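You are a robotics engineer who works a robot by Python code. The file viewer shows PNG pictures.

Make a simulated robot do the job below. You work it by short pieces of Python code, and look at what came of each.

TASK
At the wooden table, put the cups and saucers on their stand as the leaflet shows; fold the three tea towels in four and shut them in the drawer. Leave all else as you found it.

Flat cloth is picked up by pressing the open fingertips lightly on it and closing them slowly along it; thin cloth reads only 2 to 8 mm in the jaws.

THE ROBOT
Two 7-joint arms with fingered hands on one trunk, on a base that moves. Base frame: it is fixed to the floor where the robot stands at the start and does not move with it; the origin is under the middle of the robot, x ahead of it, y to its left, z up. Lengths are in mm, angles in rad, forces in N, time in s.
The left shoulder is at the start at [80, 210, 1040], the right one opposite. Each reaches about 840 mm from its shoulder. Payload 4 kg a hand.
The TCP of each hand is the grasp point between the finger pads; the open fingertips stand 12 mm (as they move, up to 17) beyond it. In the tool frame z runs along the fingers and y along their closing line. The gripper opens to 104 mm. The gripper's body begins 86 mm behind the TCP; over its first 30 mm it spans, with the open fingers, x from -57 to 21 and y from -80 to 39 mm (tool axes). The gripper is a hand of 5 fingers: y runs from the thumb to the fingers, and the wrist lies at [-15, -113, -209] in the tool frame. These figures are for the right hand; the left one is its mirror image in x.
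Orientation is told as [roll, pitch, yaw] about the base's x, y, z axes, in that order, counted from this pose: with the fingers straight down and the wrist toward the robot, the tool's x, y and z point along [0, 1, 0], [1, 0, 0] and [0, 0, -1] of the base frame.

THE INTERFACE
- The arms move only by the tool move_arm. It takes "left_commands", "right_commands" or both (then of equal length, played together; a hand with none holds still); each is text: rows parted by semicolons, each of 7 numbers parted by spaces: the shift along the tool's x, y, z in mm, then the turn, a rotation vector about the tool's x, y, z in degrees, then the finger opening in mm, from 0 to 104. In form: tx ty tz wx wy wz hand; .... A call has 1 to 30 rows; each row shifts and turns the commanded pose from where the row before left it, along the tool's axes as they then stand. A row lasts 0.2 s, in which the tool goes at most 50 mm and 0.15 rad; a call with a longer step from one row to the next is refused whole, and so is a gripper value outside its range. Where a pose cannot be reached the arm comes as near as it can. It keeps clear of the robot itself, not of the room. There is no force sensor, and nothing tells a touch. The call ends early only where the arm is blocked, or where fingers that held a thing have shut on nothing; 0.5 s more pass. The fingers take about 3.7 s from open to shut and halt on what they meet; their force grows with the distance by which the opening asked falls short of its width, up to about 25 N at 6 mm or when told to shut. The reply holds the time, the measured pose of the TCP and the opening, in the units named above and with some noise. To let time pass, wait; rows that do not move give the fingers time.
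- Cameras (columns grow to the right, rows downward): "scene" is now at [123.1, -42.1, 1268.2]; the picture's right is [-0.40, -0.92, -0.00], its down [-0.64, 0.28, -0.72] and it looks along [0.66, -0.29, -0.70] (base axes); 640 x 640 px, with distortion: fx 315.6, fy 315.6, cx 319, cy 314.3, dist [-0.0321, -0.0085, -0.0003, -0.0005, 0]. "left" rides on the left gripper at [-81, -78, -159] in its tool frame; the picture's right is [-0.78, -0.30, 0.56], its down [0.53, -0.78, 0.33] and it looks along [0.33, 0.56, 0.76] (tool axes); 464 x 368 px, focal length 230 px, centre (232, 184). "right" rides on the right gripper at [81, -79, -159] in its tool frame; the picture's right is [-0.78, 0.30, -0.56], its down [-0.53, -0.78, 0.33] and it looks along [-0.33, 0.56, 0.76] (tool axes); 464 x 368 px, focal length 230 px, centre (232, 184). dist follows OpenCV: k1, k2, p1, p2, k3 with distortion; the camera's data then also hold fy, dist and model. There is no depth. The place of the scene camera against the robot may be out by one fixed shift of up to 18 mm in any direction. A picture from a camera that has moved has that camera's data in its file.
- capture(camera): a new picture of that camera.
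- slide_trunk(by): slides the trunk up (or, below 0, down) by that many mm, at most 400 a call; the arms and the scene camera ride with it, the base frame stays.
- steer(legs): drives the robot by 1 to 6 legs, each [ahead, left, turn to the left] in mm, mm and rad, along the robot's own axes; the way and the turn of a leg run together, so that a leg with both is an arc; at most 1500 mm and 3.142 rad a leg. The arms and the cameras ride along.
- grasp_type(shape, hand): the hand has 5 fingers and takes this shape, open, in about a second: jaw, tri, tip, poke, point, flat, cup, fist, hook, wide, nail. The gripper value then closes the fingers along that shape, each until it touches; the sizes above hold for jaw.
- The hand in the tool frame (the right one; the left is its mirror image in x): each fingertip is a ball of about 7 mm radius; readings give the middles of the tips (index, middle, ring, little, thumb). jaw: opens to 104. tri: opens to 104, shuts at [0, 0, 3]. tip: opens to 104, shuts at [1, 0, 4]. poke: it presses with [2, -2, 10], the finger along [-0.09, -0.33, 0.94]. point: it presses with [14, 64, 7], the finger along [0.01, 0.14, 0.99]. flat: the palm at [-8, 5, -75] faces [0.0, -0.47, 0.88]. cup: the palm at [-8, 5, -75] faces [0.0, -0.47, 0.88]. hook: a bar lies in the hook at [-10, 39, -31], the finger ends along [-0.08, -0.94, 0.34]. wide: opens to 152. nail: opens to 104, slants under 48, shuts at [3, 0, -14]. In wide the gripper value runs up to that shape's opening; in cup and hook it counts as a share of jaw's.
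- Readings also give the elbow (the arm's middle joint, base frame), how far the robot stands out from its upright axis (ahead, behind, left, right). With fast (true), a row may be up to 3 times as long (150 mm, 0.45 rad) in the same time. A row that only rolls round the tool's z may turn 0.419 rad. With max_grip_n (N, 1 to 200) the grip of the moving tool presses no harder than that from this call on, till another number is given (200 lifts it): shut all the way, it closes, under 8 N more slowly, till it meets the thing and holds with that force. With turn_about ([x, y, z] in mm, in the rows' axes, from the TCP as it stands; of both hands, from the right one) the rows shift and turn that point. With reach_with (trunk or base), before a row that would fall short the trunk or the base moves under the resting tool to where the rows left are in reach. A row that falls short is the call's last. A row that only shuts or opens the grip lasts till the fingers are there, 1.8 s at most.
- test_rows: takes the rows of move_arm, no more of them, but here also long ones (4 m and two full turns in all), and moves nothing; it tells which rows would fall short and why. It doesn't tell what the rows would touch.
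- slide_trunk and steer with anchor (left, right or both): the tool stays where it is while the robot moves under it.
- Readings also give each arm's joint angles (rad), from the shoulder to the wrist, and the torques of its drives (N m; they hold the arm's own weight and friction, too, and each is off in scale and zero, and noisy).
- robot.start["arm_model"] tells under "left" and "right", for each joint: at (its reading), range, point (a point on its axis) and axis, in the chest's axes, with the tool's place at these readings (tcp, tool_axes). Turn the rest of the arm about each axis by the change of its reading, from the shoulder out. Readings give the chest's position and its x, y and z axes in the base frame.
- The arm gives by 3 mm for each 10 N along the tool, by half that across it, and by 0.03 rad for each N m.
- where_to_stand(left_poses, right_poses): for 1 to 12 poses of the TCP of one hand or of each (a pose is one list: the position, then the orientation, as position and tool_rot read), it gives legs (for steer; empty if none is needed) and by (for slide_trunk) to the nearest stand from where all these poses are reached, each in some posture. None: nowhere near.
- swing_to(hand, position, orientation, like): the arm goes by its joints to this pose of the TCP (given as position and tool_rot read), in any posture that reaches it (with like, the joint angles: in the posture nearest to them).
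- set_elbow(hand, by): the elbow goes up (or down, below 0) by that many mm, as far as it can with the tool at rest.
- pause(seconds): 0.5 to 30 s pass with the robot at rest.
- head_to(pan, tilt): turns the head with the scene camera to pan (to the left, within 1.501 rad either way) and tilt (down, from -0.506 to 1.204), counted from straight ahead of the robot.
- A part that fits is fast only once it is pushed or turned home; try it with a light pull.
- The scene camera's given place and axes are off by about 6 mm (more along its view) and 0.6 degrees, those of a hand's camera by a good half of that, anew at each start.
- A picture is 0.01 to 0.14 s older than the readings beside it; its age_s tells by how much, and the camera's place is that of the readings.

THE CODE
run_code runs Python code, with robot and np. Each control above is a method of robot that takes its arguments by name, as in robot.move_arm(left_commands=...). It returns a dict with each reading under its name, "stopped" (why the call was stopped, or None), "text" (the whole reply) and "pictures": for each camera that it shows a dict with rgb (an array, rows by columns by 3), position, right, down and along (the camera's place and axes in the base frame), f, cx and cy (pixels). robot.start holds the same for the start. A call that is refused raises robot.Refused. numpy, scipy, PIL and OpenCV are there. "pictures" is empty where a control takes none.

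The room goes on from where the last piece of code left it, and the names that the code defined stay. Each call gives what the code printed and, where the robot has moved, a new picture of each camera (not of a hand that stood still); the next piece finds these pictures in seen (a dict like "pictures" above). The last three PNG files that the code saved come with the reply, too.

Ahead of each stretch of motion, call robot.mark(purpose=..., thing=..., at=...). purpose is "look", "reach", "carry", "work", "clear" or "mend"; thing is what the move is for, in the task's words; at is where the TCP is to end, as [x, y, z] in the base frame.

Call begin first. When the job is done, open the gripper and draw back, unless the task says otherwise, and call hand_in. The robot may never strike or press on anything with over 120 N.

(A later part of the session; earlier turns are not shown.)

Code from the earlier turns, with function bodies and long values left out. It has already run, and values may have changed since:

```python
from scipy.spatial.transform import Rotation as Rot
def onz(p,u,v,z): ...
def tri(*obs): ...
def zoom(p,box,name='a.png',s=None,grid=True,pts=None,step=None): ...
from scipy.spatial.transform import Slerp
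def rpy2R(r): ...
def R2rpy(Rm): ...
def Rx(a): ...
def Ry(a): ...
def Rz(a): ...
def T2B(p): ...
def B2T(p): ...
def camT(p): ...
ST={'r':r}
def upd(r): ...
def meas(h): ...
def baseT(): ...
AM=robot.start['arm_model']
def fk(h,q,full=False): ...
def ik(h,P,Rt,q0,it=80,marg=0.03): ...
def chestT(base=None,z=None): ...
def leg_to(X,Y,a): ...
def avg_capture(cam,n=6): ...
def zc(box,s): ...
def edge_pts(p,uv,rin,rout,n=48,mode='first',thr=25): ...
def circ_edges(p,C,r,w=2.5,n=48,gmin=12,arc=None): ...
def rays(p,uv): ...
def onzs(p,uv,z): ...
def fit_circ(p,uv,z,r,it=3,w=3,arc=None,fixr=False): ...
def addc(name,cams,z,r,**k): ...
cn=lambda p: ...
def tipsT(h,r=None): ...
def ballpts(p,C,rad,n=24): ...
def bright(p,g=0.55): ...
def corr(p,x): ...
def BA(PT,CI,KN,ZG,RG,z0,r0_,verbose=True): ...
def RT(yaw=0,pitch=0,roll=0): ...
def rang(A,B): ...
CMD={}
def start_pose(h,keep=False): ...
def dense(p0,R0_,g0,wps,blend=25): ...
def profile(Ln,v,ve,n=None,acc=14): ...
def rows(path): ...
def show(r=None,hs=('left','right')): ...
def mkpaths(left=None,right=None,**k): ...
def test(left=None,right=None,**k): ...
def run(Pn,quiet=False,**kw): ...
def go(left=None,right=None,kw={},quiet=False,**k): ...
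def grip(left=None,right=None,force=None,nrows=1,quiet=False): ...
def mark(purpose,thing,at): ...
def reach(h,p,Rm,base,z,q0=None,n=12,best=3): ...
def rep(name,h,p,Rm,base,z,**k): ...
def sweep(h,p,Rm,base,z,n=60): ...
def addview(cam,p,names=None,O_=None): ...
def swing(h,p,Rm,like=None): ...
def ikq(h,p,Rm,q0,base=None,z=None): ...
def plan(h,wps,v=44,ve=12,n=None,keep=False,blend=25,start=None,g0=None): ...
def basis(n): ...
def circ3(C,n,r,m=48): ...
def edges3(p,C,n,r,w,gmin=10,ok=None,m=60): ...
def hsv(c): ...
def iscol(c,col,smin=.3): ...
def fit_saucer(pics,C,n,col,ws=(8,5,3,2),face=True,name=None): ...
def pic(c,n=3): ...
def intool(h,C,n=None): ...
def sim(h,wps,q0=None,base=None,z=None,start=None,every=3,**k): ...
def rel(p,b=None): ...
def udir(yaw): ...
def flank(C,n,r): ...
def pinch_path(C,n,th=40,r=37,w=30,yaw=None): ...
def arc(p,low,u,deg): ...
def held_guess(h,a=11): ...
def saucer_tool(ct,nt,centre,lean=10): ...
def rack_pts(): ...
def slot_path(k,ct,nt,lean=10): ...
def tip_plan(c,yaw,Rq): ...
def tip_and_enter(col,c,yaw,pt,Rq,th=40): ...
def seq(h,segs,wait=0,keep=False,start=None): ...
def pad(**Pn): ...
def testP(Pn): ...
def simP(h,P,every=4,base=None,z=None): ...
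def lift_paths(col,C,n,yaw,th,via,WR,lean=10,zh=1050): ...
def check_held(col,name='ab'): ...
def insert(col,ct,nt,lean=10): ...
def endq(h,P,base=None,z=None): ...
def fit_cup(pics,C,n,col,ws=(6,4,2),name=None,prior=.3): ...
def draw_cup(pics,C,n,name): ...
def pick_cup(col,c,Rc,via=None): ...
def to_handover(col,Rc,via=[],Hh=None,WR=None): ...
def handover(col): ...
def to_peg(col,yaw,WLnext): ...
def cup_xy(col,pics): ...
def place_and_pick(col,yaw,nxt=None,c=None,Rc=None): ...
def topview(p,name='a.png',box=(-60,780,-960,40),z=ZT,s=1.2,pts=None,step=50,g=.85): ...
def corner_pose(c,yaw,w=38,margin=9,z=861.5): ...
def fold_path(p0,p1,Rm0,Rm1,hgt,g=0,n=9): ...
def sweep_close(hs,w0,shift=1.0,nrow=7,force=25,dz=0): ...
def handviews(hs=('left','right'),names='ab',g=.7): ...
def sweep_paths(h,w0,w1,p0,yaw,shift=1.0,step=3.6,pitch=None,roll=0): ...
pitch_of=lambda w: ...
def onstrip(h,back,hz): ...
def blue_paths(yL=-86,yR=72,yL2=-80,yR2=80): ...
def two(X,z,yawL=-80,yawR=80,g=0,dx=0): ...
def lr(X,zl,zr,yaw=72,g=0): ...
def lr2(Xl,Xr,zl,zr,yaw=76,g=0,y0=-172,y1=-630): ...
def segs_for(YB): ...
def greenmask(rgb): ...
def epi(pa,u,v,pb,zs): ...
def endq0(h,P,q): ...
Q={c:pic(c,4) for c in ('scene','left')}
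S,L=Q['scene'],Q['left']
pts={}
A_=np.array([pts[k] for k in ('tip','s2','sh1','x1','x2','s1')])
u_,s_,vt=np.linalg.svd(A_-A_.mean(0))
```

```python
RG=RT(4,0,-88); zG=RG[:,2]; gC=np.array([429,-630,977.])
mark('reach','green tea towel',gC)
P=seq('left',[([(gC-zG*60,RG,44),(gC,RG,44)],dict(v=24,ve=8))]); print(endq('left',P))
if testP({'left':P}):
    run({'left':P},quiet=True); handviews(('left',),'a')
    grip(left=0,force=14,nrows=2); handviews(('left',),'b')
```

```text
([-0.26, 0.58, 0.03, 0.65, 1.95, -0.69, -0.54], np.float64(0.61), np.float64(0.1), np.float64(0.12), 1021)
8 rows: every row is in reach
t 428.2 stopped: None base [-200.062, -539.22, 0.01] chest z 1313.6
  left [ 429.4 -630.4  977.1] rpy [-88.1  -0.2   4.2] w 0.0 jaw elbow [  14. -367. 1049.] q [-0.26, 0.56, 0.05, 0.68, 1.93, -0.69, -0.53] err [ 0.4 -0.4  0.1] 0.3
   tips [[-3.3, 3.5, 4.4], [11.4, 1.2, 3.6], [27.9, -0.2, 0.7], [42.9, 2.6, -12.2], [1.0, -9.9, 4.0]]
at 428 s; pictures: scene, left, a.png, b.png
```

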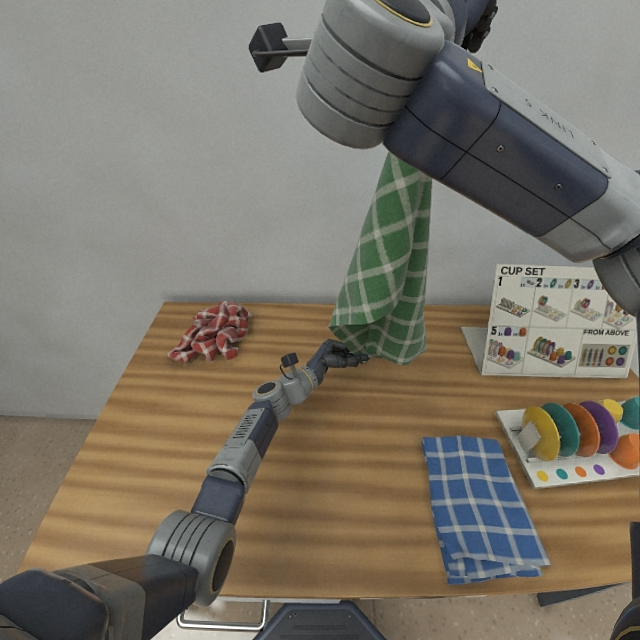

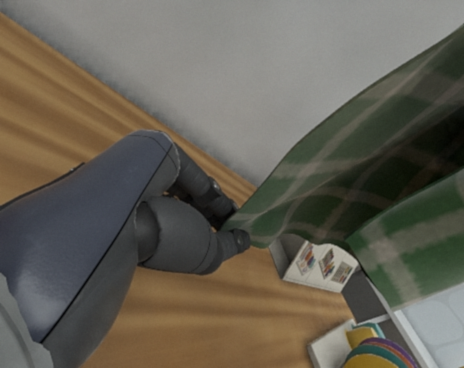

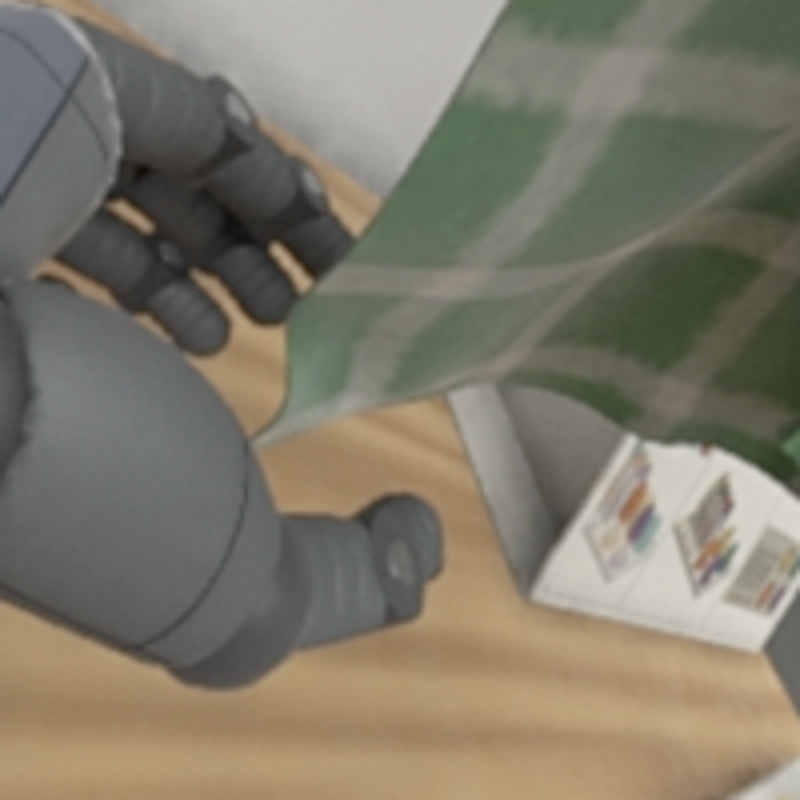

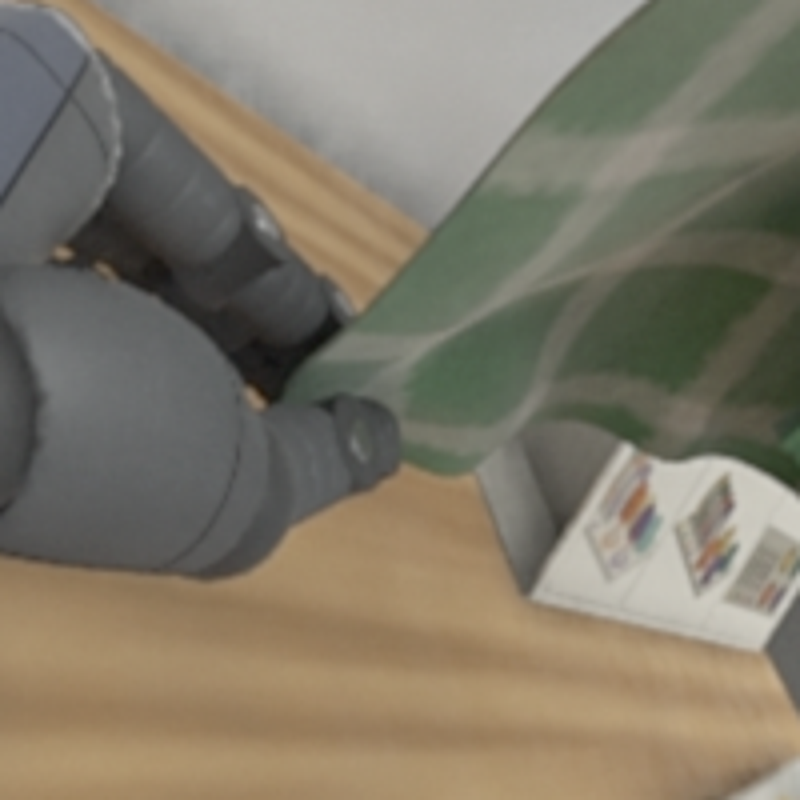

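```python
def slerpR(Ra,Rb,t): return Slerp([0,1],Rot.from_matrix([Ra,Rb]))(t).as_matrix()
def diag_paths(M1,RL1,RR1,h1,slack=10,n=6,d1=(0,1,0)):
    pl,RL0=CMD.get('left') or meas('left'); pr,RR0=CMD.get('right') or meas('right')
    M0=(pl+pr)/2; h0=np.linalg.norm(pl-pr)/2; d0=(pl-pr)/(2*h0); d1=np.array(d1,float); d1/=np.linalg.norm(d1); om=np.arccos(d0@d1)
    WL=[];WR=[]
    for t in np.linspace(0,1,n+1)[1:]:
        d=(np.sin((1-t)*om)*d0+np.sin(t*om)*d1)/np.sin(om); h=h0+(h1-h0)*t-slack*np.sin(np.pi*t)**.6*(t<1); M=M0+(np.array(M1)-M0)*t
        WL.append((M+d*h,slerpR(RL0,RL1,t),0)); WR.append((M-d*h,slerpR(RR0,RR1,t),0))
    return WL,WR
def synced(WL,WR,n):
    """both hands pass their waypoints together; smooth start and end"""
    from scipy.interpolate import CubicSpline
    out={}
    s=(1-np.cos(np.linspace(0,np.pi,n+1)))/2*.7+.3*np.linspace(0,1,n+1)
    for h,W in (('left',WL),('right',WR)):
        p0,R0_=start_pose(h,False); ts=np.linspace(0,1,len(W)+1)
        cs=CubicSpline(ts,np.array([p0]+[w[0] for w in W],float),bc_type='natural'); sl=Slerp(ts,Rot.from_matrix([R0_]+[w[1] for w in W]))
        out[h]=[(p0,R0_,None)]+[(cs(x),sl(min(x,1.)).as_matrix(),W[min(len(W)-1,int(np.ceil(x*len(W)-1e-9))-1)][2]) for x in s[1:]]
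    return out
WL,WR=diag_paths((400,-520,1200),RT(-15,-50,0),RT(55,-55,0),274)
Pn=synced(WL,WR,24)
print([round(np.linalg.norm(a[0]-b[0])) for a,b in zip(Pn['left'],Pn['right'])], max(np.linalg.norm(a[0]-b[0]) for a,b in zip(Pn['left'][1:],Pn['left'][:-1])))
simP('left',Pn['left']); simP('right',Pn['right']); testP(Pn)
```

```text
[560, 558, 555, 552, 549, 547, 545, 543, 540, 538, 537, 535, 534, 534, 534, 534, 535, 536, 537, 538, 539, 541, 544, 546, 548] 27.720612457092756
   l 3 [ 428. -578.  982.] q [-0.13, 0.49, -0.02, 0.85, 1.76, -0.68, -0.46] el [  -2. -342. 1039.] m 0.81 
   l 7 [ 425. -488.  999.] q [0.08, 0.39, -0.06, 1.12, 1.46, -0.74, -0.38] el [ -28. -317. 1029.] m 1.09 
   l 11 [ 419. -388. 1043.] q [0.27, 0.36, -0.04, 1.38, 1.21, -0.86, -0.42] el [ -41. -303. 1025.] m 1.15 
   l 15 [ 411. -309. 1106.] q [0.39, 0.39, -0.02, 1.59, 1.06, -0.95, -0.51] el [ -36. -289. 1028.] m 0.98 
   l 19 [ 404. -265. 1166.] q [0.45, 0.45, -0.02, 1.72, 0.96, -0.99, -0.6] el [ -24. -277. 1034.] m 0.84 
   l 23 [ 400. -246. 1200.] q [0.48, 0.49, -0.02, 1.78, 0.92, -1.0, -0.65] el [ -15. -269. 1039.] m 0.78 
   r 3 [ 379. -679. 1520.] q [0.43, 1.85, -1.01, 1.7, 0.15, -1.71, 1.04] el [ 139. -880. 1386.] m 0.30 
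   r 7 [ 380. -726. 1482.] q [0.75, 1.61, -0.87, 1.9, 0.33, -1.34, 0.92] el [  92. -959. 1313.] m 0.56 
   r 11 [ 385. -772. 1413.] q [1.09, 1.32, -0.9, 1.91, 0.78, -0.76, 0.53] el [    1. -1008.  1229.] m 0.65 
   r 15 [ 391. -797. 1324.] q [1.25, 1.17, -1.05, 1.68, 1.86, -0.56, -0.6] el [  -48. -1010.  1189.] m 0.62 
   r 19 [ 397. -798. 1245.] q [1.12, 0.99, -0.94, 1.38, 2.15, -0.94, -1.12] el [ -26. -974. 1141.] m 0.72 
   r 23 [ 400. -794. 1200.] q [1.04, 0.97, -0.91, 1.18, 2.23, -1.13, -1.3] el [  -8. -961. 1136.] m 0.63 
24 rows: every row is in reach
at 430 s; pictures: scene
```

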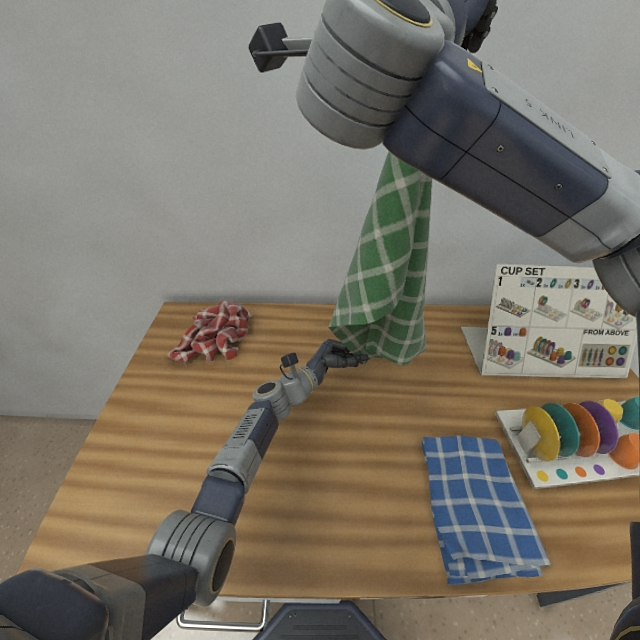

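```python
mark('work','green tea towel',(400,-246,1200))
run(Pn)
Q={c:pic(c,1) for c in ('scene','left','right')}
```

```text
t 435.1 stopped: None base [-200.062, -539.22, 0.01] chest z 1313.9
  left [ 401.  -246.1 1200. ] rpy [ -0.2 -49.8 -15. ] w 0.0 jaw elbow [ -12. -275. 1040.] q [0.46, 0.49, 0.02, 1.78, 0.92, -1.03, -0.66] err [ 1.  -0.1 -0. ] 0.3
  right [ 400.  -793.8 1200.5] rpy [ -0.1 -55.2  55. ] w 3.0 jaw elbow [  -8. -961. 1129.] q [1.04, 0.95, -0.89, 1.22, 2.2, -1.13, -1.28] err [0.  0.2 0.5] 0.2
at 436 s; pictures: scene, right, left
```

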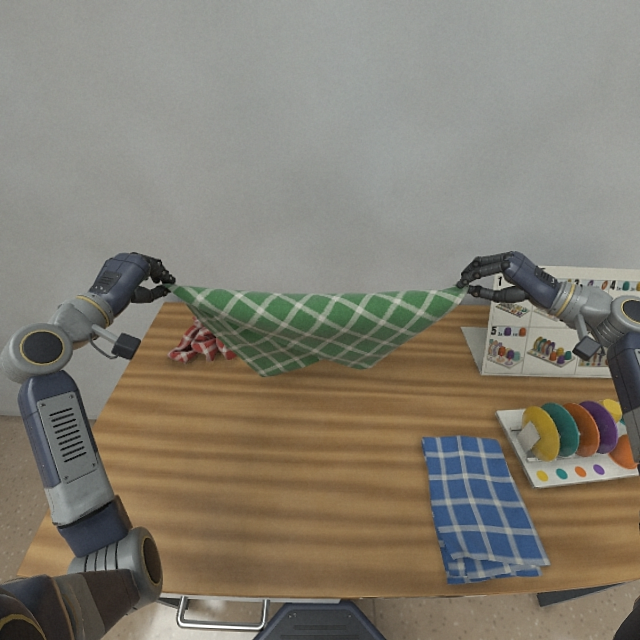

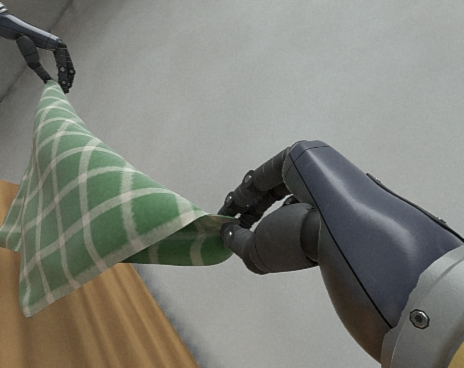

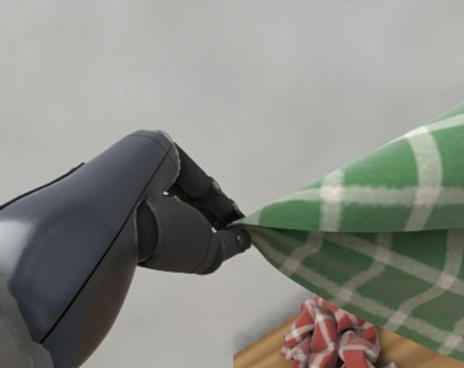

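```python
b0=baseT(); bx,by=-495,-430; off=np.array([bx-b0[0],by-b0[1],0])
yL,yR=-137,-683
WL=[((-55,yL,1170),RT(-15,-48),0),((-60,yL,1060),RT(-15,-48),0),((60,yL,960),RT(-12,-52),0),((225,yL,888),RT(-10,-55),0)]
WR=[((-55,yR,1170),RT(45,-52),0),((-60,yR,1060),RT(40,-52),0),((60,yR,960),RT(32,-52),0),((225,yR,888),RT(22,-52),0)]
for h,W in (('left',WL),('right',WR)):
    st=(CMD[h][0]+off,CMD[h][1]); ex=[((100,-600,980),RT(0,-60),40),((-90,-480,880),RT(-15,-70),40),((-22,-490,851),RT(-15,-70),40)] if h=='right' else []
    simP(h,plan(h,W+ex,start=st),every=4,base=np.array([bx,by,0]))
```

```text
l 3 [ -17. -137. 1177.] q [0.61, 0.16, 0.11, 2.14, 1.08, -1.22, -0.73] el [-391. -204. 1015.] m 0.42 
   l 7 [ -44. -137. 1047.] q [0.65, -0.18, 0.12, 1.95, 1.39, -1.05, -1.3] el [-474. -265. 1022.] m 0.62 
   l 11 [  92. -137.  946.] q [0.52, 0.12, -0.06, 1.28, 1.77, -0.68, -1.83] el [-403. -209. 1013.] m 1.09 
   l 15 [ 214. -137.  893.] q [0.31, 0.61, 0.07, 0.43, 2.28, -0.75, -2.46] el [-268. -172. 1056.] m 0.39 
   l 16 [ 225. -137.  888.] q [0.3, 0.69, 0.1, 0.28, 2.31, -0.8, -2.55] el [-248. -168. 1070.] m 0.24 
   r 3 [ -20. -683. 1177.] q [1.53, 0.65, -1.08, 1.76, 1.97, -1.13, -1.07] el [-427. -812. 1070.] m 0.33 
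   r 7 [ -38. -683. 1042.] q [1.79, 0.09, -1.08, 1.68, 1.61, -1.38, -1.41] el [-438. -653. 1015.] m 0.08 
   r 11 [ 103. -683.  941.] q [1.11, 0.41, -0.99, 1.07, 2.15, -0.79, -1.9] el [-382. -744. 1035.] m 0.71 
   r 15 [ 196. -664.  909.] q [0.53, 0.52, -0.6, 0.69, 2.64, -0.6, -2.42] el [-306. -716. 1046.] m 0.22 
   r 19 [  70. -581.  964.] q [1.32, -0.32, -1.13, 1.4, 2.67, -0.45, -2.97] el [-459. -545. 1032.] m 0.03 
   r 23 [ -65. -496.  893.] q [1.84, -0.95, -0.26, 1.09, 1.67, -1.61, -2.97] el [-354. -391. 1155.] m 0.03 ERR 5
   r 24 [ -77. -483.  876.] q [1.84, -0.91, -0.2, 1.0, 1.67, -1.68, -2.97] el [-355. -397. 1146.] m 0.03 ERR 12
   r 25 [ -53. -485.  864.] q [1.84, -0.86, -0.31, 0.94, 1.73, -1.59, -2.97] el [-359. -405. 1134.] m 0.03 ERR 15
   r 26 [ -33. -488.  856.] q [1.84, -0.83, -0.4, 0.9, 1.78, -1.52, -2.97] el [-363. -412. 1124.] m 0.03 ERR 18
   r 27 [ -22. -490.  851.] q [1.84, -0.8, -0.45, 0.88, 1.81, -1.48, -2.97] el [-365. -416. 1119.] m 0.03 ERR 20
at 436 s; pictures: none, as the robot has not moved
```

```python
def trial(bx,by,z,verbose=False):
    out=[]
    for h,W in (('left',WL),('right',WR)):
        st=(CMD[h][0]+[bx-b0[0],by-b0[1],0],CMD[h][1]); base=np.array([bx,by,0])
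        q=np.array(ST['r'][h+'_joint angles']); rg=np.array(AM[h]['range']); res=[]
        P0=plan(h,W[:1],start=st); 
        ex=[((100,-600,980),RT(0,-45),40),((-60,-490,900),RT(-15,-42),40),((-17,-490,851),RT(-15,-42),40)] if h=='right' else []
        P1=plan(h,W[1:]+ex,start=(W[0][0]+np.array([0,0,z-1314]),W[0][1]))
        mm=9;em=0;q2m=9
        for P,zz in ((P0,1314),(P1,z)):
            for i,(p,Rm,g) in enumerate(P[1:]):
                q,e1,e2,el=ikq(h,p,Rm,q,base,zz); mm=min(mm,(q-rg[:,0]).min(),(rg[:,1]-q).min()); em=max(em,e1); q2m=min(q2m,q[1])
                if verbose and i%4==3: print('  ',h[0],p.round(),q.round(2).tolist(),el.round())
        out.append((round(float(mm),2),round(float(em)),round(float(q2m),2),np.round(q,1).tolist()))
    print(bx,by,z,out)
WL=[((-55,yL,1190),RT(-15,-42),0),((-58,yL,1050),RT(-15,-42),0),((60,yL,960),RT(-12,-42),0),((225,yL,888),RT(-10,-45),0)]
WR=[((-55,yR,1190),RT(40,-45),0),((-58,yR,1050),RT(35,-45),0),((60,yR,960),RT(28,-42),0),((225,yR,888),RT(18,-42),0)]
for bx in (-520,-560):
    for by in (-380,-420):
        for z in (1200,1140): trial(bx,by,z)
```

```text
-520 -380 1200 [(0.26, 0, 0.09, [0.3, 0.6, -0.2, 1.0, 1.3, -0.3, -1.2]), (0.18, 0, -0.33, [0.5, -0.2, -0.9, 1.7, -1.4, -0.7, 1.3])]
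-520 -380 1140 [(0.25, 0, 0.2, [0.3, 0.6, -0.1, 1.1, 0.9, -0.4, -0.8]), (0.23, 0, -0.23, [0.5, -0.1, -1.0, 1.9, -1.2, -0.9, 1.1])]
-520 -420 1200 [(0.34, 0, 0.15, [0.3, 0.6, -0.1, 0.9, 1.4, -0.4, -1.4]), (0.17, 0, -0.12, [-0.0, -0.0, -0.7, 1.6, -1.3, -1.0, 1.4])]
-520 -420 1140 [(0.33, 0, 0.27, [0.3, 0.7, -0.1, 1.1, 1.0, -0.5, -1.0]), (0.23, 0, -0.02, [0.2, 0.0, -0.9, 1.8, -1.2, -1.1, 1.2])]
-560 -380 1200 [(0.38, 0, 0.2, [0.2, 0.8, -0.1, 0.7, 1.5, -0.3, -1.5]), (0.09, 0, 0.75, [0.5, 1.0, -2.1, 1.6, 2.7, 1.6, -1.2])]
-560 -380 1140 [(0.37, 0, 0.3, [0.2, 0.8, -0.2, 0.9, 1.0, -0.4, -0.9]), (0.36, 0, 0.01, [0.3, 0.1, -0.8, 1.8, -1.1, -0.9, 1.1])]
-560 -420 1200 [(0.46, 0, 0.25, [0.3, 0.8, 0.0, 0.6, 1.5, -0.4, -1.6]), (0.05, 0, 0.73, [0.3, 0.9, -2.0, 1.5, 2.7, 1.6, -1.2])]
-560 -420 1140 [(0.45, 0, 0.35, [0.3, 0.8, -0.1, 0.8, 1.2, -0.5, -1.1]), (0.37, 0, 0.12, [0.0, 0.2, -0.7, 1.7, -1.1, -1.1, 1.2])]
at 436 s; pictures: none, as the robot has not moved
```

```python
mark('work','green tea towel',(225,yL,888))
r=upd(robot.steer(legs=[leg_to(-560,-425,0)])); CMD.clear(); show(r)
Pn=mkpaths(left=[((-58,yL,1210),RT(-15,-42),0)],right=[((-58,yR-1,1210),RT(36,-45),0)],v=20,ve=8)
print(endq('left',Pn['left']),endq('right',Pn['right']))
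if testP(Pn):
    run(Pn)
    r=upd(robot.slide_trunk(by=-174)); CMD.clear(); show(r)
```

```text
t 437.8 stopped: None base [-550.704, -427.736, -0.002] chest z 1313.9
  left [  50.1 -139.7 1200.3] rpy [ -0.1 -50.1 -15.9] w 0.0 jaw elbow [-362. -164. 1040.] q [0.46, 0.49, 0.02, 1.78, 0.93, -1.02, -0.67] err  
  right [  41.9 -686.8 1201.8] rpy [ -0.4 -55.2  54.4] w 2.6 jaw elbow [-366. -851. 1130.] q [1.04, 0.95, -0.89, 1.21, 2.2, -1.13, -1.28] err  
([0.59, 0.41, 0.06, 2.14, 0.89, -1.41, -0.48], np.float64(0.43), np.float64(0.2), np.float64(0.06), 1030) ([1.54, 0.87, -1.16, 1.92, 1.73, -0.87, -0.66], np.float64(0.33), np.float64(0.1), np.float64(0.12), 1113)
8 rows: every row is in reach
t 439.9 stopped: None base [-550.608, -427.711, -0.002] chest z 1313.6
  left [ -56.  -138.6 1209.5] rpy [ -0.1 -42.  -14.8] w 0.0 jaw elbow [-388. -164. 1030.] q [0.59, 0.41, 0.07, 2.14, 0.9, -1.4, -0.48] err [ 2.  -1.6 -0.5] 0.2
  right [ -56.  -685.4 1208.8] rpy [  0.2 -45.   35.8] w 0.8 jaw elbow [-484. -863. 1114.] q [1.54, 0.87, -1.16, 1.93, 1.72, -0.87, -0.65] err [ 2.  -1.4 -1.2] 0.2
t 442.6 stopped: None base [-550.608, -427.711, -0.002] chest z 1140.0
  left [ -56.5 -138.3 1036.3] rpy [ -0.1 -42.  -14.8] w 0.0 jaw elbow [-388. -163.  857.] q [0.59, 0.41, 0.06, 2.14, 0.9, -1.4, -0.48] err  
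  right [ -56.4 -685.2 1035.6] rpy [  0.2 -45.   35.9] w 0.8 jaw elbow [-484. -863.  940.] q [1.54, 0.87, -1.16, 1.93, 1.72, -0.87, -0.65] err
at 443 s; pictures: scene, right, left
```

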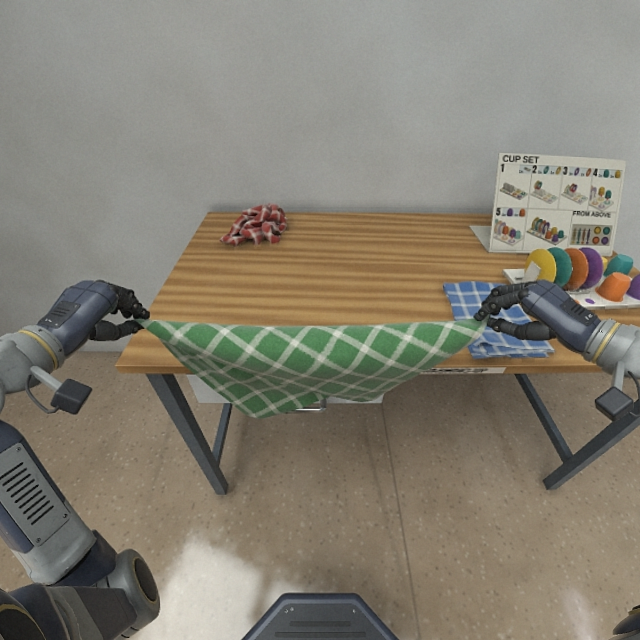

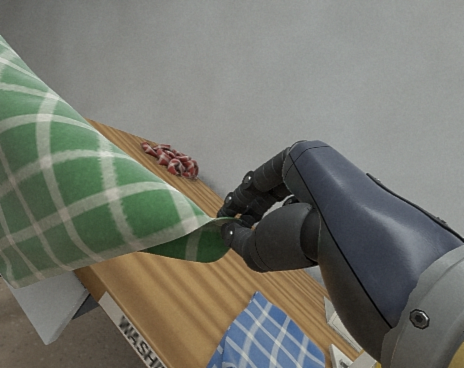

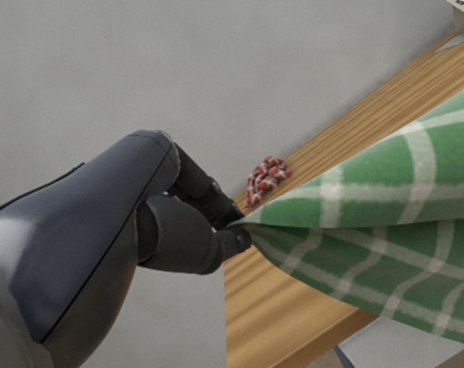

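```python
WL=[((45,yL,955),RT(-12,-42),0),((190,yL,893),RT(-10,-45),0)]
WR=[((45,yR,955),RT(30,-42),0),((190,yR,893),RT(22,-42),0)]
Pn=synced(WL,WR,14); print(endq('left',Pn['left']),endq('right',Pn['right']))
mark('work','green tea towel',(225,yL,888))
if testP(Pn): run(Pn)
Q={c:pic(c,3) for c in ('scene','left','right')}
topview(Q['scene'],'a.png',box=(-120,330,-780,-50),z=855,s=1.7);
```

```text
([0.33, 0.66, -0.06, 1.09, 1.01, -0.54, -0.97], np.float64(0.44), np.float64(0.2), np.float64(0.12), 851) ([0.73, 0.92, -1.0, 0.98, 1.75, -0.41, -1.04], np.float64(0.35), np.float64(0.2), np.float64(0.11), 934)
14 rows: every row is in reach
t 446.0 stopped: None base [-550.608, -427.711, -0.002] chest z 1140.8
  left [ 190.  -136.7  892.4] rpy [  0.4 -45.  -10.3] w 0.0 jaw elbow [-315. -163.  890.] q [0.33, 0.65, -0.05, 1.09, 1.02, -0.55, -0.99] err [-0.   0.3 -0.6] 0.3
  right [ 190.8 -683.8  893.1] rpy [ -0.3 -42.2  22.1] w 0.8 jaw elbow [-313. -809.  951.] q [0.74, 0.92, -1.01, 1.0, 1.74, -0.4, -1.03] err [ 0.8 -0.8  0.1] 0.3
at 447 s; pictures: scene, right, left, a.png
```

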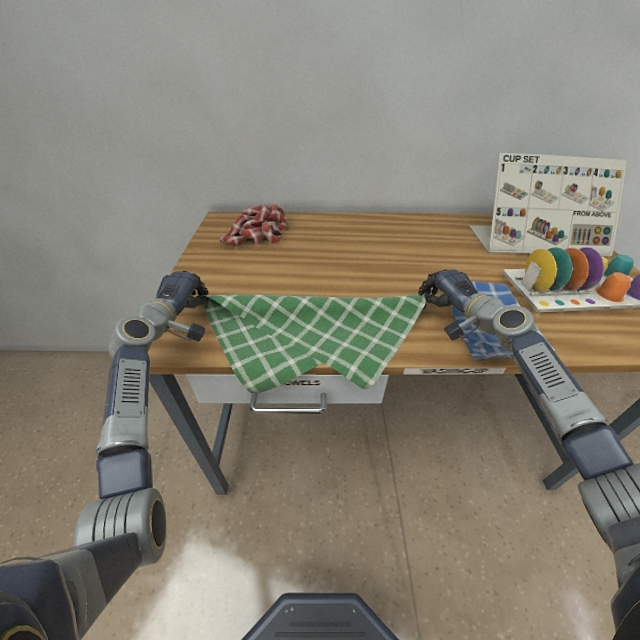

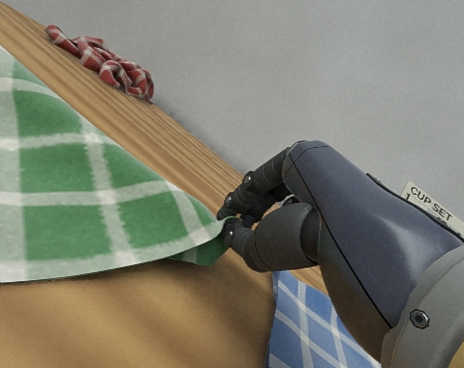

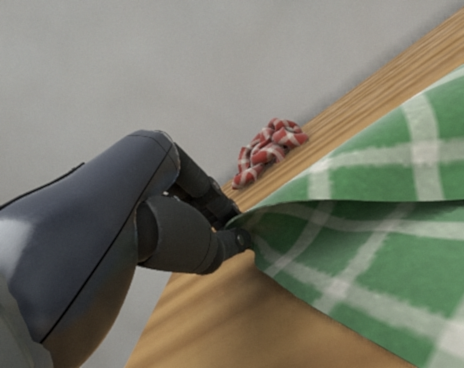

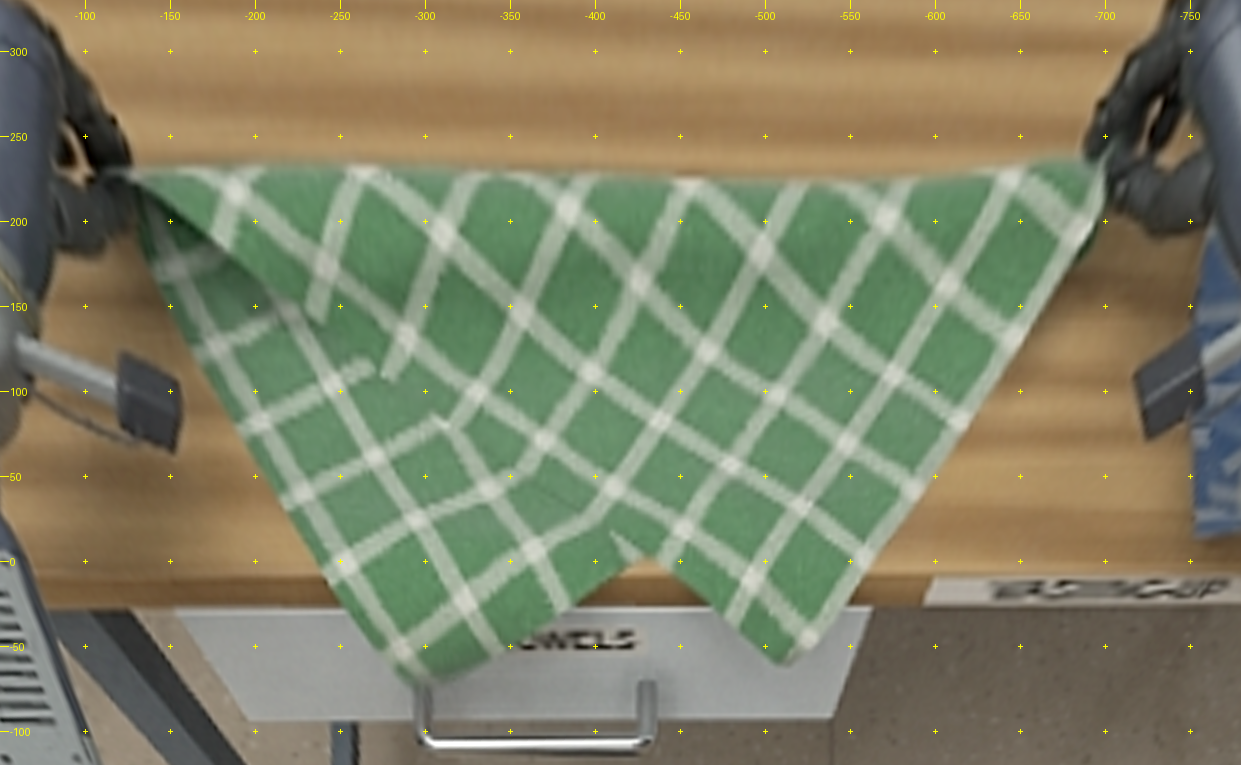

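```python
go(left=[((210,yL,884),RT(-10,-45),0)],right=[((210,yR,880),RT(22,-42),0)],v=12,ve=6,quiet=True)
RB=RT(-18,-45); gB=np.array([-17,-510,851.])
mark('reach','green tea towel',gB)
P=seq('right',[(4,30),([((195,yR-22,900),RT(22,-42),40),((120,-660,960),RT(10,-42),44),((-70,-520,925),RB,44),(gB-RB[:,2]*62,RB,44)],dict(v=36,ve=10))])
print(endq('right',P))
if testP({'right':P}): run({'right':P})
Q={c:pic(c,3) for c in ('scene','right')}; S,Rr=Q['scene'],Q['right']
zoom(bright(S,.7),(320,330,420,410),'a.png',s=10,step=5)
zoom(bright(Rr,.7),(100,130,280,310),'b.png',s=5,step=10)
```

```text
([0.24, 0.14, -1.12, 1.86, -1.18, -1.31, 1.17], np.float64(0.54), np.float64(0.3), np.float64(0.62), 842)
18 rows: every row is in reach
t 454.2 stopped: None base [-550.608, -427.711, -0.002] chest z 1140.0
  right [ -58.2 -496.7  895.6] rpy [  0.2 -45.2 -18.1] w 43.2 jaw elbow [-446. -662.  842.] q [0.21, 0.14, -1.1, 1.86, -1.2, -1.31, 1.17] err [ 0.5 -0.3  0.8] 0.2
at 454 s; pictures: scene, right, left, a.png, b.png
```

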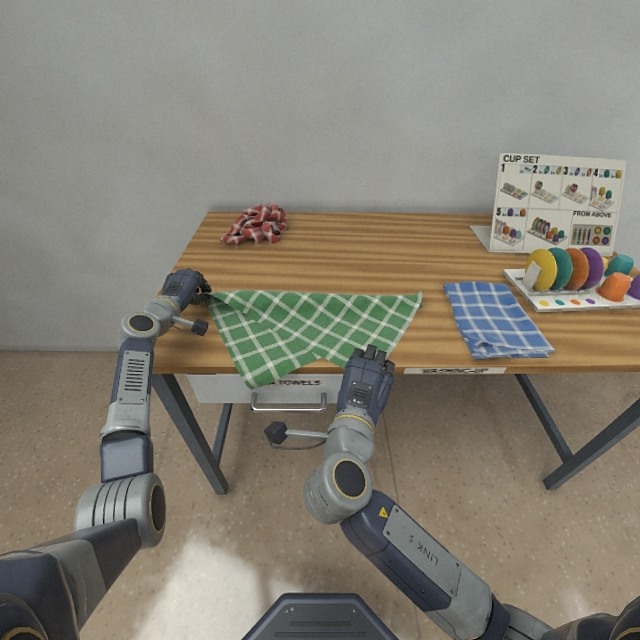

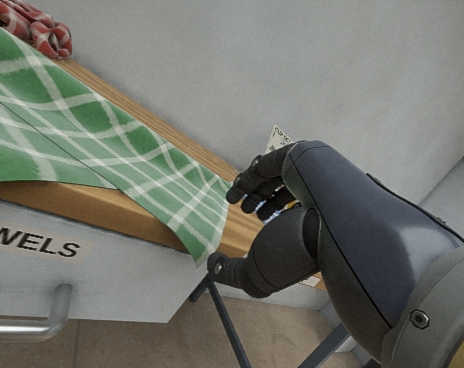

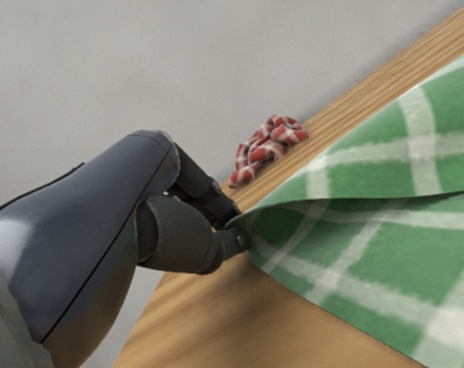

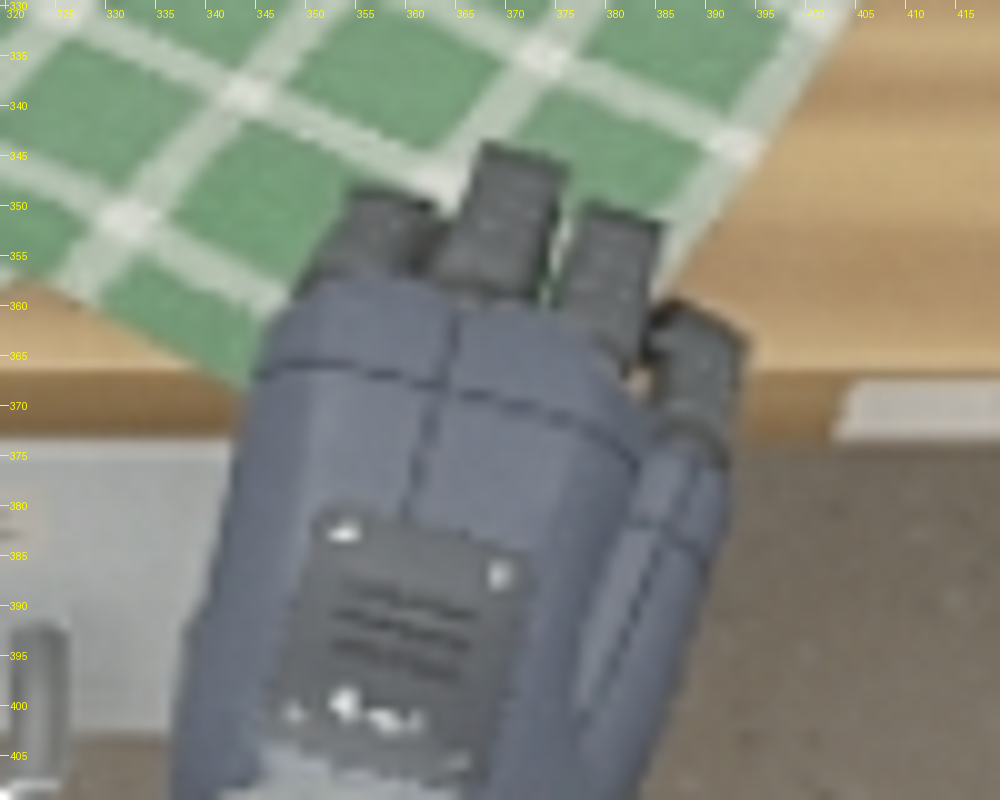

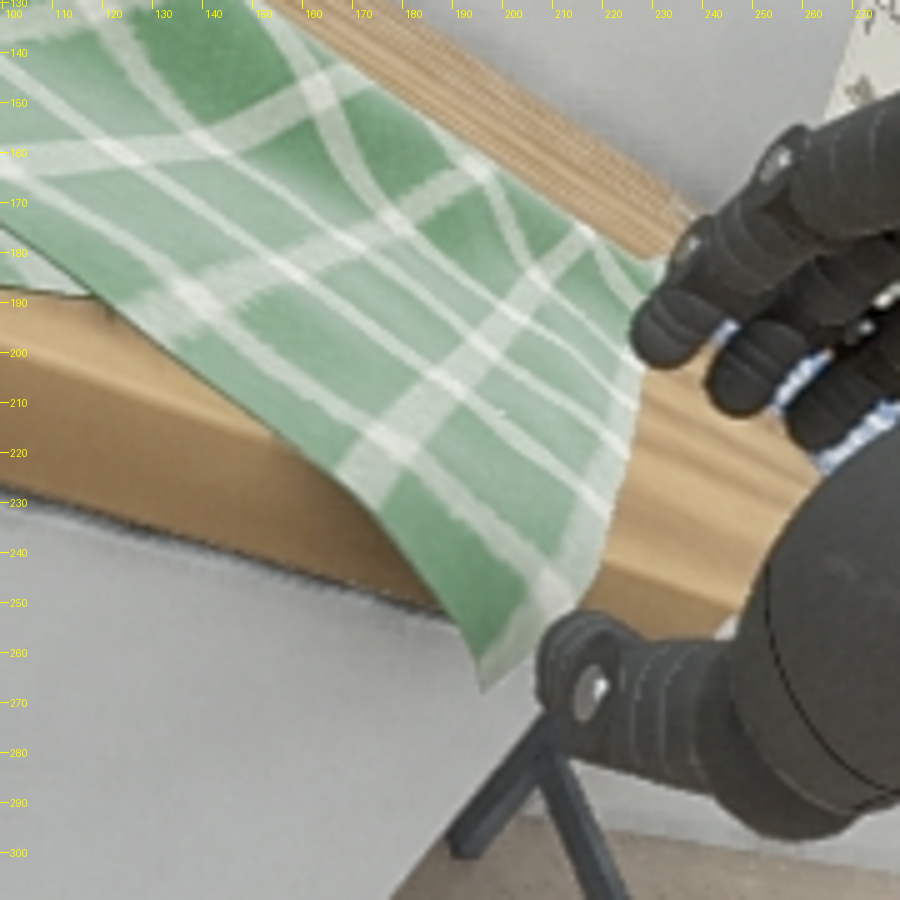

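```python
for nm,uv in [('x1',(211,247)),('x2',(177,219)),('send',(171,227)),('xs2',(218.5,231)),('x3',(137,189)),('send3',(130,195))]: print(nm,onz(Rr,*uv,852.5).round(1))
for z in (850,845,840,835,830): 
    t=onz(Rr,196,268,z); print(z,t.round(1),np.linalg.norm(t-onz(Rr,171,227,852.5)).round(1),np.linalg.norm(t-onz(Rr,218.5,231,852.5)).round(1))
print(onz(Rr,230,246,851.5),onz(Rr,110,202,851.5))
```

```text
x1 [ -26.  -523.8  852.5]
x2 [   5.4 -490.3  852.5]
send [ -14.4 -477.9  852.5]
xs2 [  15.  -555.7  852.5]
x3 [  36.6 -448.5  852.5]
send3 [  17.2 -439.4  852.5]
850 [ -60.1 -492.9  850. ] 48.2 98.0
845 [ -53.7 -499.   845. ] 45.3 89.4
840 [ -47.3 -505.2  840. ] 44.5 81.2
835 [ -40.9 -511.3  835. ] 46.1 73.5
830 [ -34.4 -517.4  830. ] 49.7 66.5
[  -9.1 -563.2  851.5] [  -6.8 -420.8  851.5]
at 454 s; pictures: none, as the robot has not moved
```

```python
RB=RT(-15,-62); gB=np.array([-24,-511.5,847.5]); zB=RB[:,2]
P=seq('right',[([(gB-zB*50+[0,0,-6],RB,56),(gB+[0,0,-3],RB,56)],dict(v=16,ve=6,blend=15))])
print(endq('right',P))
if testP({'right':P}):
    mark('reach','green tea towel',gB)
    run({'right':P}); print(tipsT('right').round(1)); handviews(('right',),'a')
```

```text
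([0.31, -0.03, -0.96, 1.53, -1.84, -0.93, 1.77], np.float64(0.73), np.float64(0.1), np.float64(0.13), 841)
10 rows: every row is in reach
t 456.6 stopped: None base [-550.608, -427.711, -0.002] chest z 1140.0
  right [ -23.4 -511.   844. ] rpy [  0.1 -61.8 -15.1] w 55.2 jaw elbow [-497. -648.  841.] q [0.28, -0.03, -0.94, 1.53, -1.83, -0.94, 1.76] err [ 0.6  0.5 -0.5] 0.2
[[  -2.9 -510.7  872.8]
 [  -6.8 -526.6  873.5]
 [ -13.8 -543.1  874.3]
 [ -27.9 -554.9  882.4]
 [ -37.5 -507.1  810.8]]
at 457 s; pictures: scene, right, a.png
```

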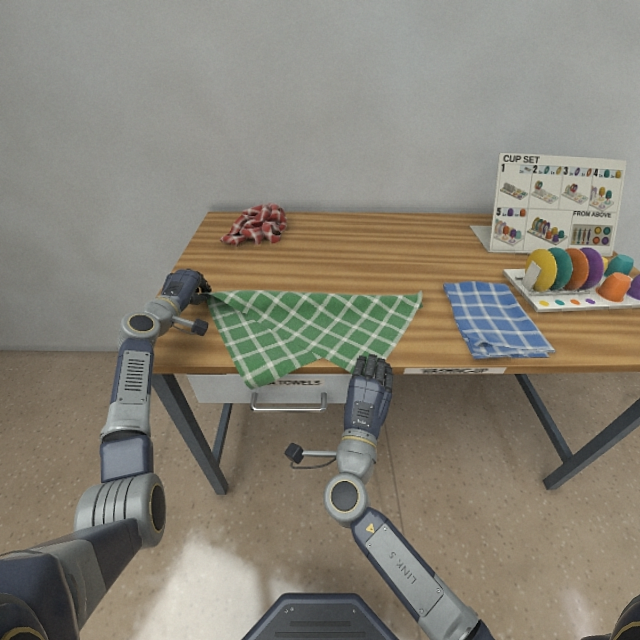

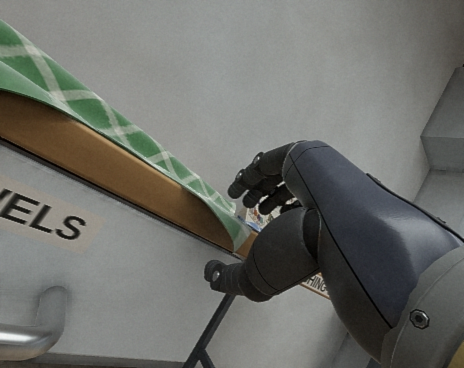

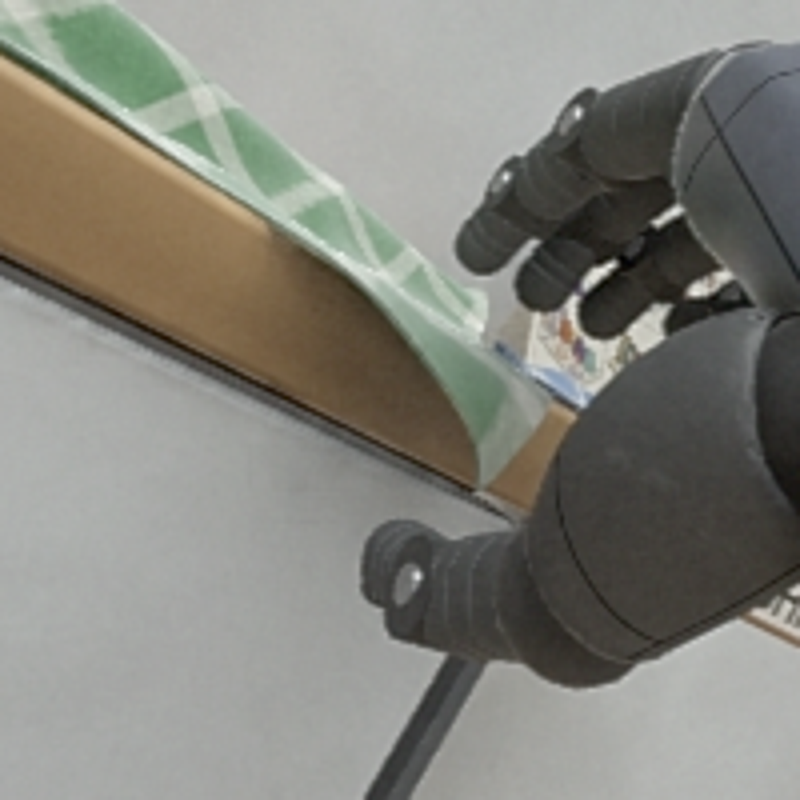

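```python
R2=pic('right',3); X,e=tri((Rr,196,268),(R2,234,253)); print(X.round(1),e)
gB2=X+[16,-0.5,0]; gB2[0]=min(gB2[0],-22.5); gB2[2]=850.5; print(gB2)
p0=CMD['right'][0]
P=[(*CMD['right'],None)]+[(p0+(gB2-p0)*min(1,max(0,(i-2)/6)),RB,w) for i,w in enumerate(np.linspace(56,0,12)[1:])]; P+=[P[-1]]*3
run({'right':P},max_grip_n=16); print(tipsT('right').round(1)); handviews(('right',),'a')
```

```text
[ -30.9 -521.5  827. ] [0.5, 0.5]
[ -22.5 -522.   850.5]
t 460.6 stopped: None base [-550.608, -427.711, -0.002] chest z 1140.0
  right [ -23.  -521.2  852.9] rpy [  0.1 -62.1 -15.1] w 4.4 jaw elbow [-506. -644.  841.] q [0.3, -0.06, -0.9, 1.57, -1.86, -0.88, 1.75] err [-0.5  0.8  2.4] 0.1
[[ -13.5 -518.5  860.2]
 [ -19.4 -533.9  859.2]
 [ -26.9 -549.2  855.3]
 [ -41.  -560.7  864.1]
 [ -24.3 -519.6  847.9]]
at 461 s; pictures: scene, right, a.png
```

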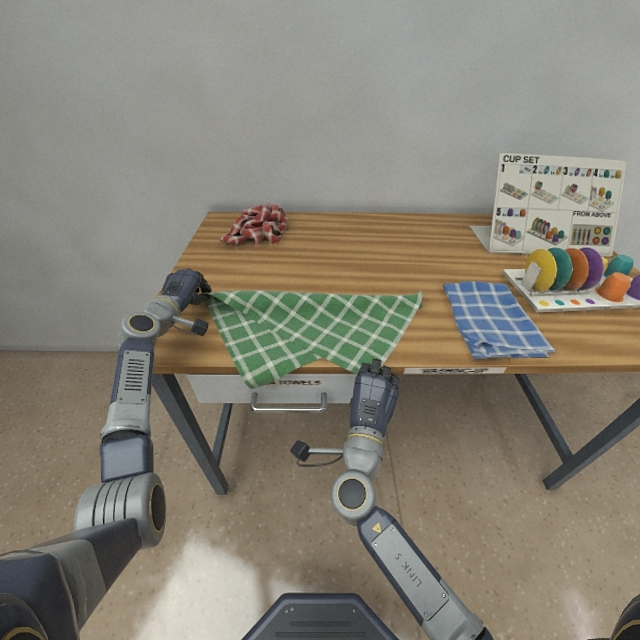

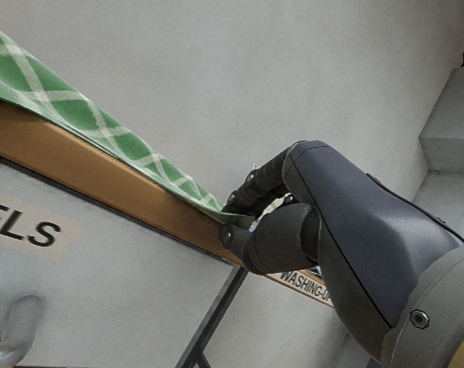

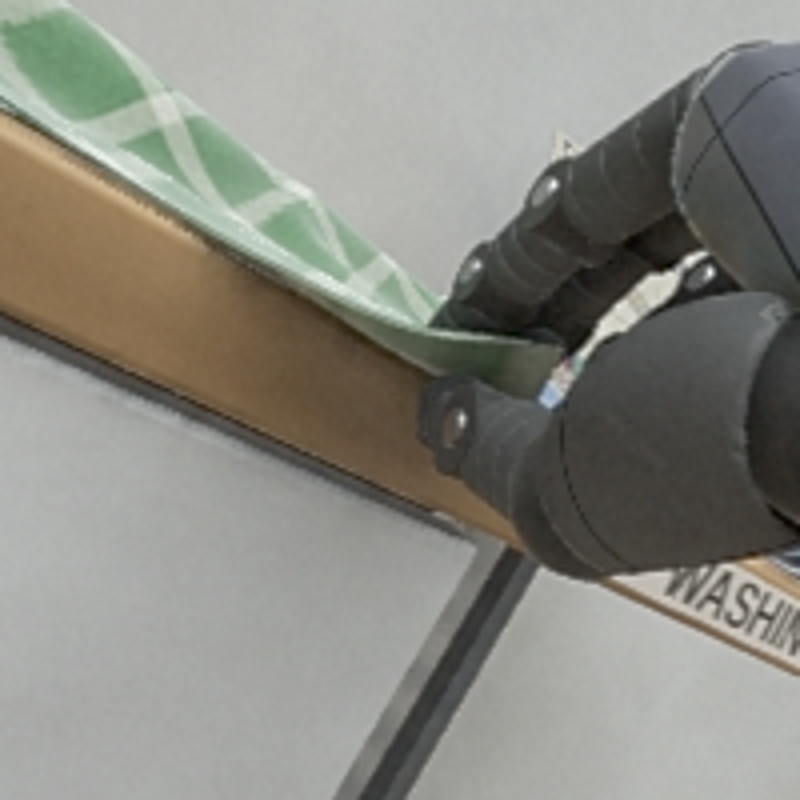

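```python
def tilt(Rm,a): # turn about the closing line so that z leans to +Y by a deg
    Ra=Rm@Rot.from_euler('y',a,degrees=True).as_matrix()
    Rb=Rm@Rot.from_euler('y',-a,degrees=True).as_matrix()
    return Ra if (Ra[1,2]-Rb[1,2])*a>0 else Rb
RLc=tilt(RT(0,-38),20); RRc=tilt(RT(0,-38),10); print(RLc.round(2),RRc.round(2))
mark('work','green tea towel',(-50,-652,1125))
r=upd(robot.slide_trunk(by=130)); CMD.clear(); show(r)
WL,WR=diag_paths((-45,-428,1125),RLc,RRc,223,slack=5,n=4)
Pn=synced(WL,WR,16); print([round(np.linalg.norm(a[0]-b[0])) for a,b in zip(Pn['left'],Pn['right'])])
simP('left',Pn['left']); simP('right',Pn['right']); ok=testP(Pn)
```

```text
[[-0.2  0.8  0.6]
 [ 0.9  0.   0.3]
 [ 0.3  0.6 -0.7]] [[-0.1  0.8  0.6]
 [ 1.   0.   0.2]
 [ 0.1  0.6 -0.8]]
t 462.7 stopped: None base [-550.608, -427.711, -0.002] chest z 1269.5
  left [ 210.2 -136.7 1012. ] rpy [ -0.4 -44.8  -9.8] w 0.0 jaw elbow [-300. -161. 1030.] q [0.32, 0.72, -0.05, 0.96, 1.11, -0.51, -1.08] err  
  right [ -22.6 -521.   979.9] rpy [ -0.1 -61.7 -14.9] w 1.6 jaw elbow [-508. -643.  971.] q [0.33, -0.06, -0.93, 1.57, -1.85, -0.88, 1.75] err  
[450, 449, 447, 445, 443, 441, 440, 439, 438, 438, 438, 439, 440, 442, 443, 445, 446]
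   l 3 [ 165. -147. 1032.] q [0.27, 0.56, -0.03, 1.29, 0.68, -0.55, -0.68] el [-334. -178. 1005.] m 1.25 
   l 7 [  83. -168. 1069.] q [0.11, 0.36, 0.05, 1.75, 0.14, -0.74, -0.27] el [-385. -208.  981.] m 0.82 
   l 11 [   1. -191. 1105.] q [-0.07, 0.23, 0.02, 2.09, -0.29, -1.0, -0.02] el [-422. -220.  973.] m 0.47 
   l 15 [ -45. -205. 1125.] q [-0.17, 0.2, -0.05, 2.24, -0.53, -1.18, 0.07] el [-432. -222.  971.] m 0.33 
   r 3 [ -27. -546. 1006.] q [0.41, -0.18, -0.81, 1.78, -1.71, -0.57, 1.55] el [-540. -623.  977.] m 0.78 
   r 7 [ -34. -589. 1052.] q [0.36, -0.18, -0.52, 2.08, -0.53, -0.45, 0.46] el [-541. -621.  978.] m 0.49 
   r 11 [ -42. -629. 1099.] q [0.36, 0.03, -0.24, 2.22, 0.24, -0.89, -0.08] el [-483. -638.  970.] m 0.34 
   r 15 [ -45. -651. 1125.] q [0.45, 0.22, -0.16, 2.23, 0.47, -1.17, -0.13] el [-433. -659.  973.] m 0.34 
16 rows: every row is in reach
at 463 s; pictures: scene, right, left
```

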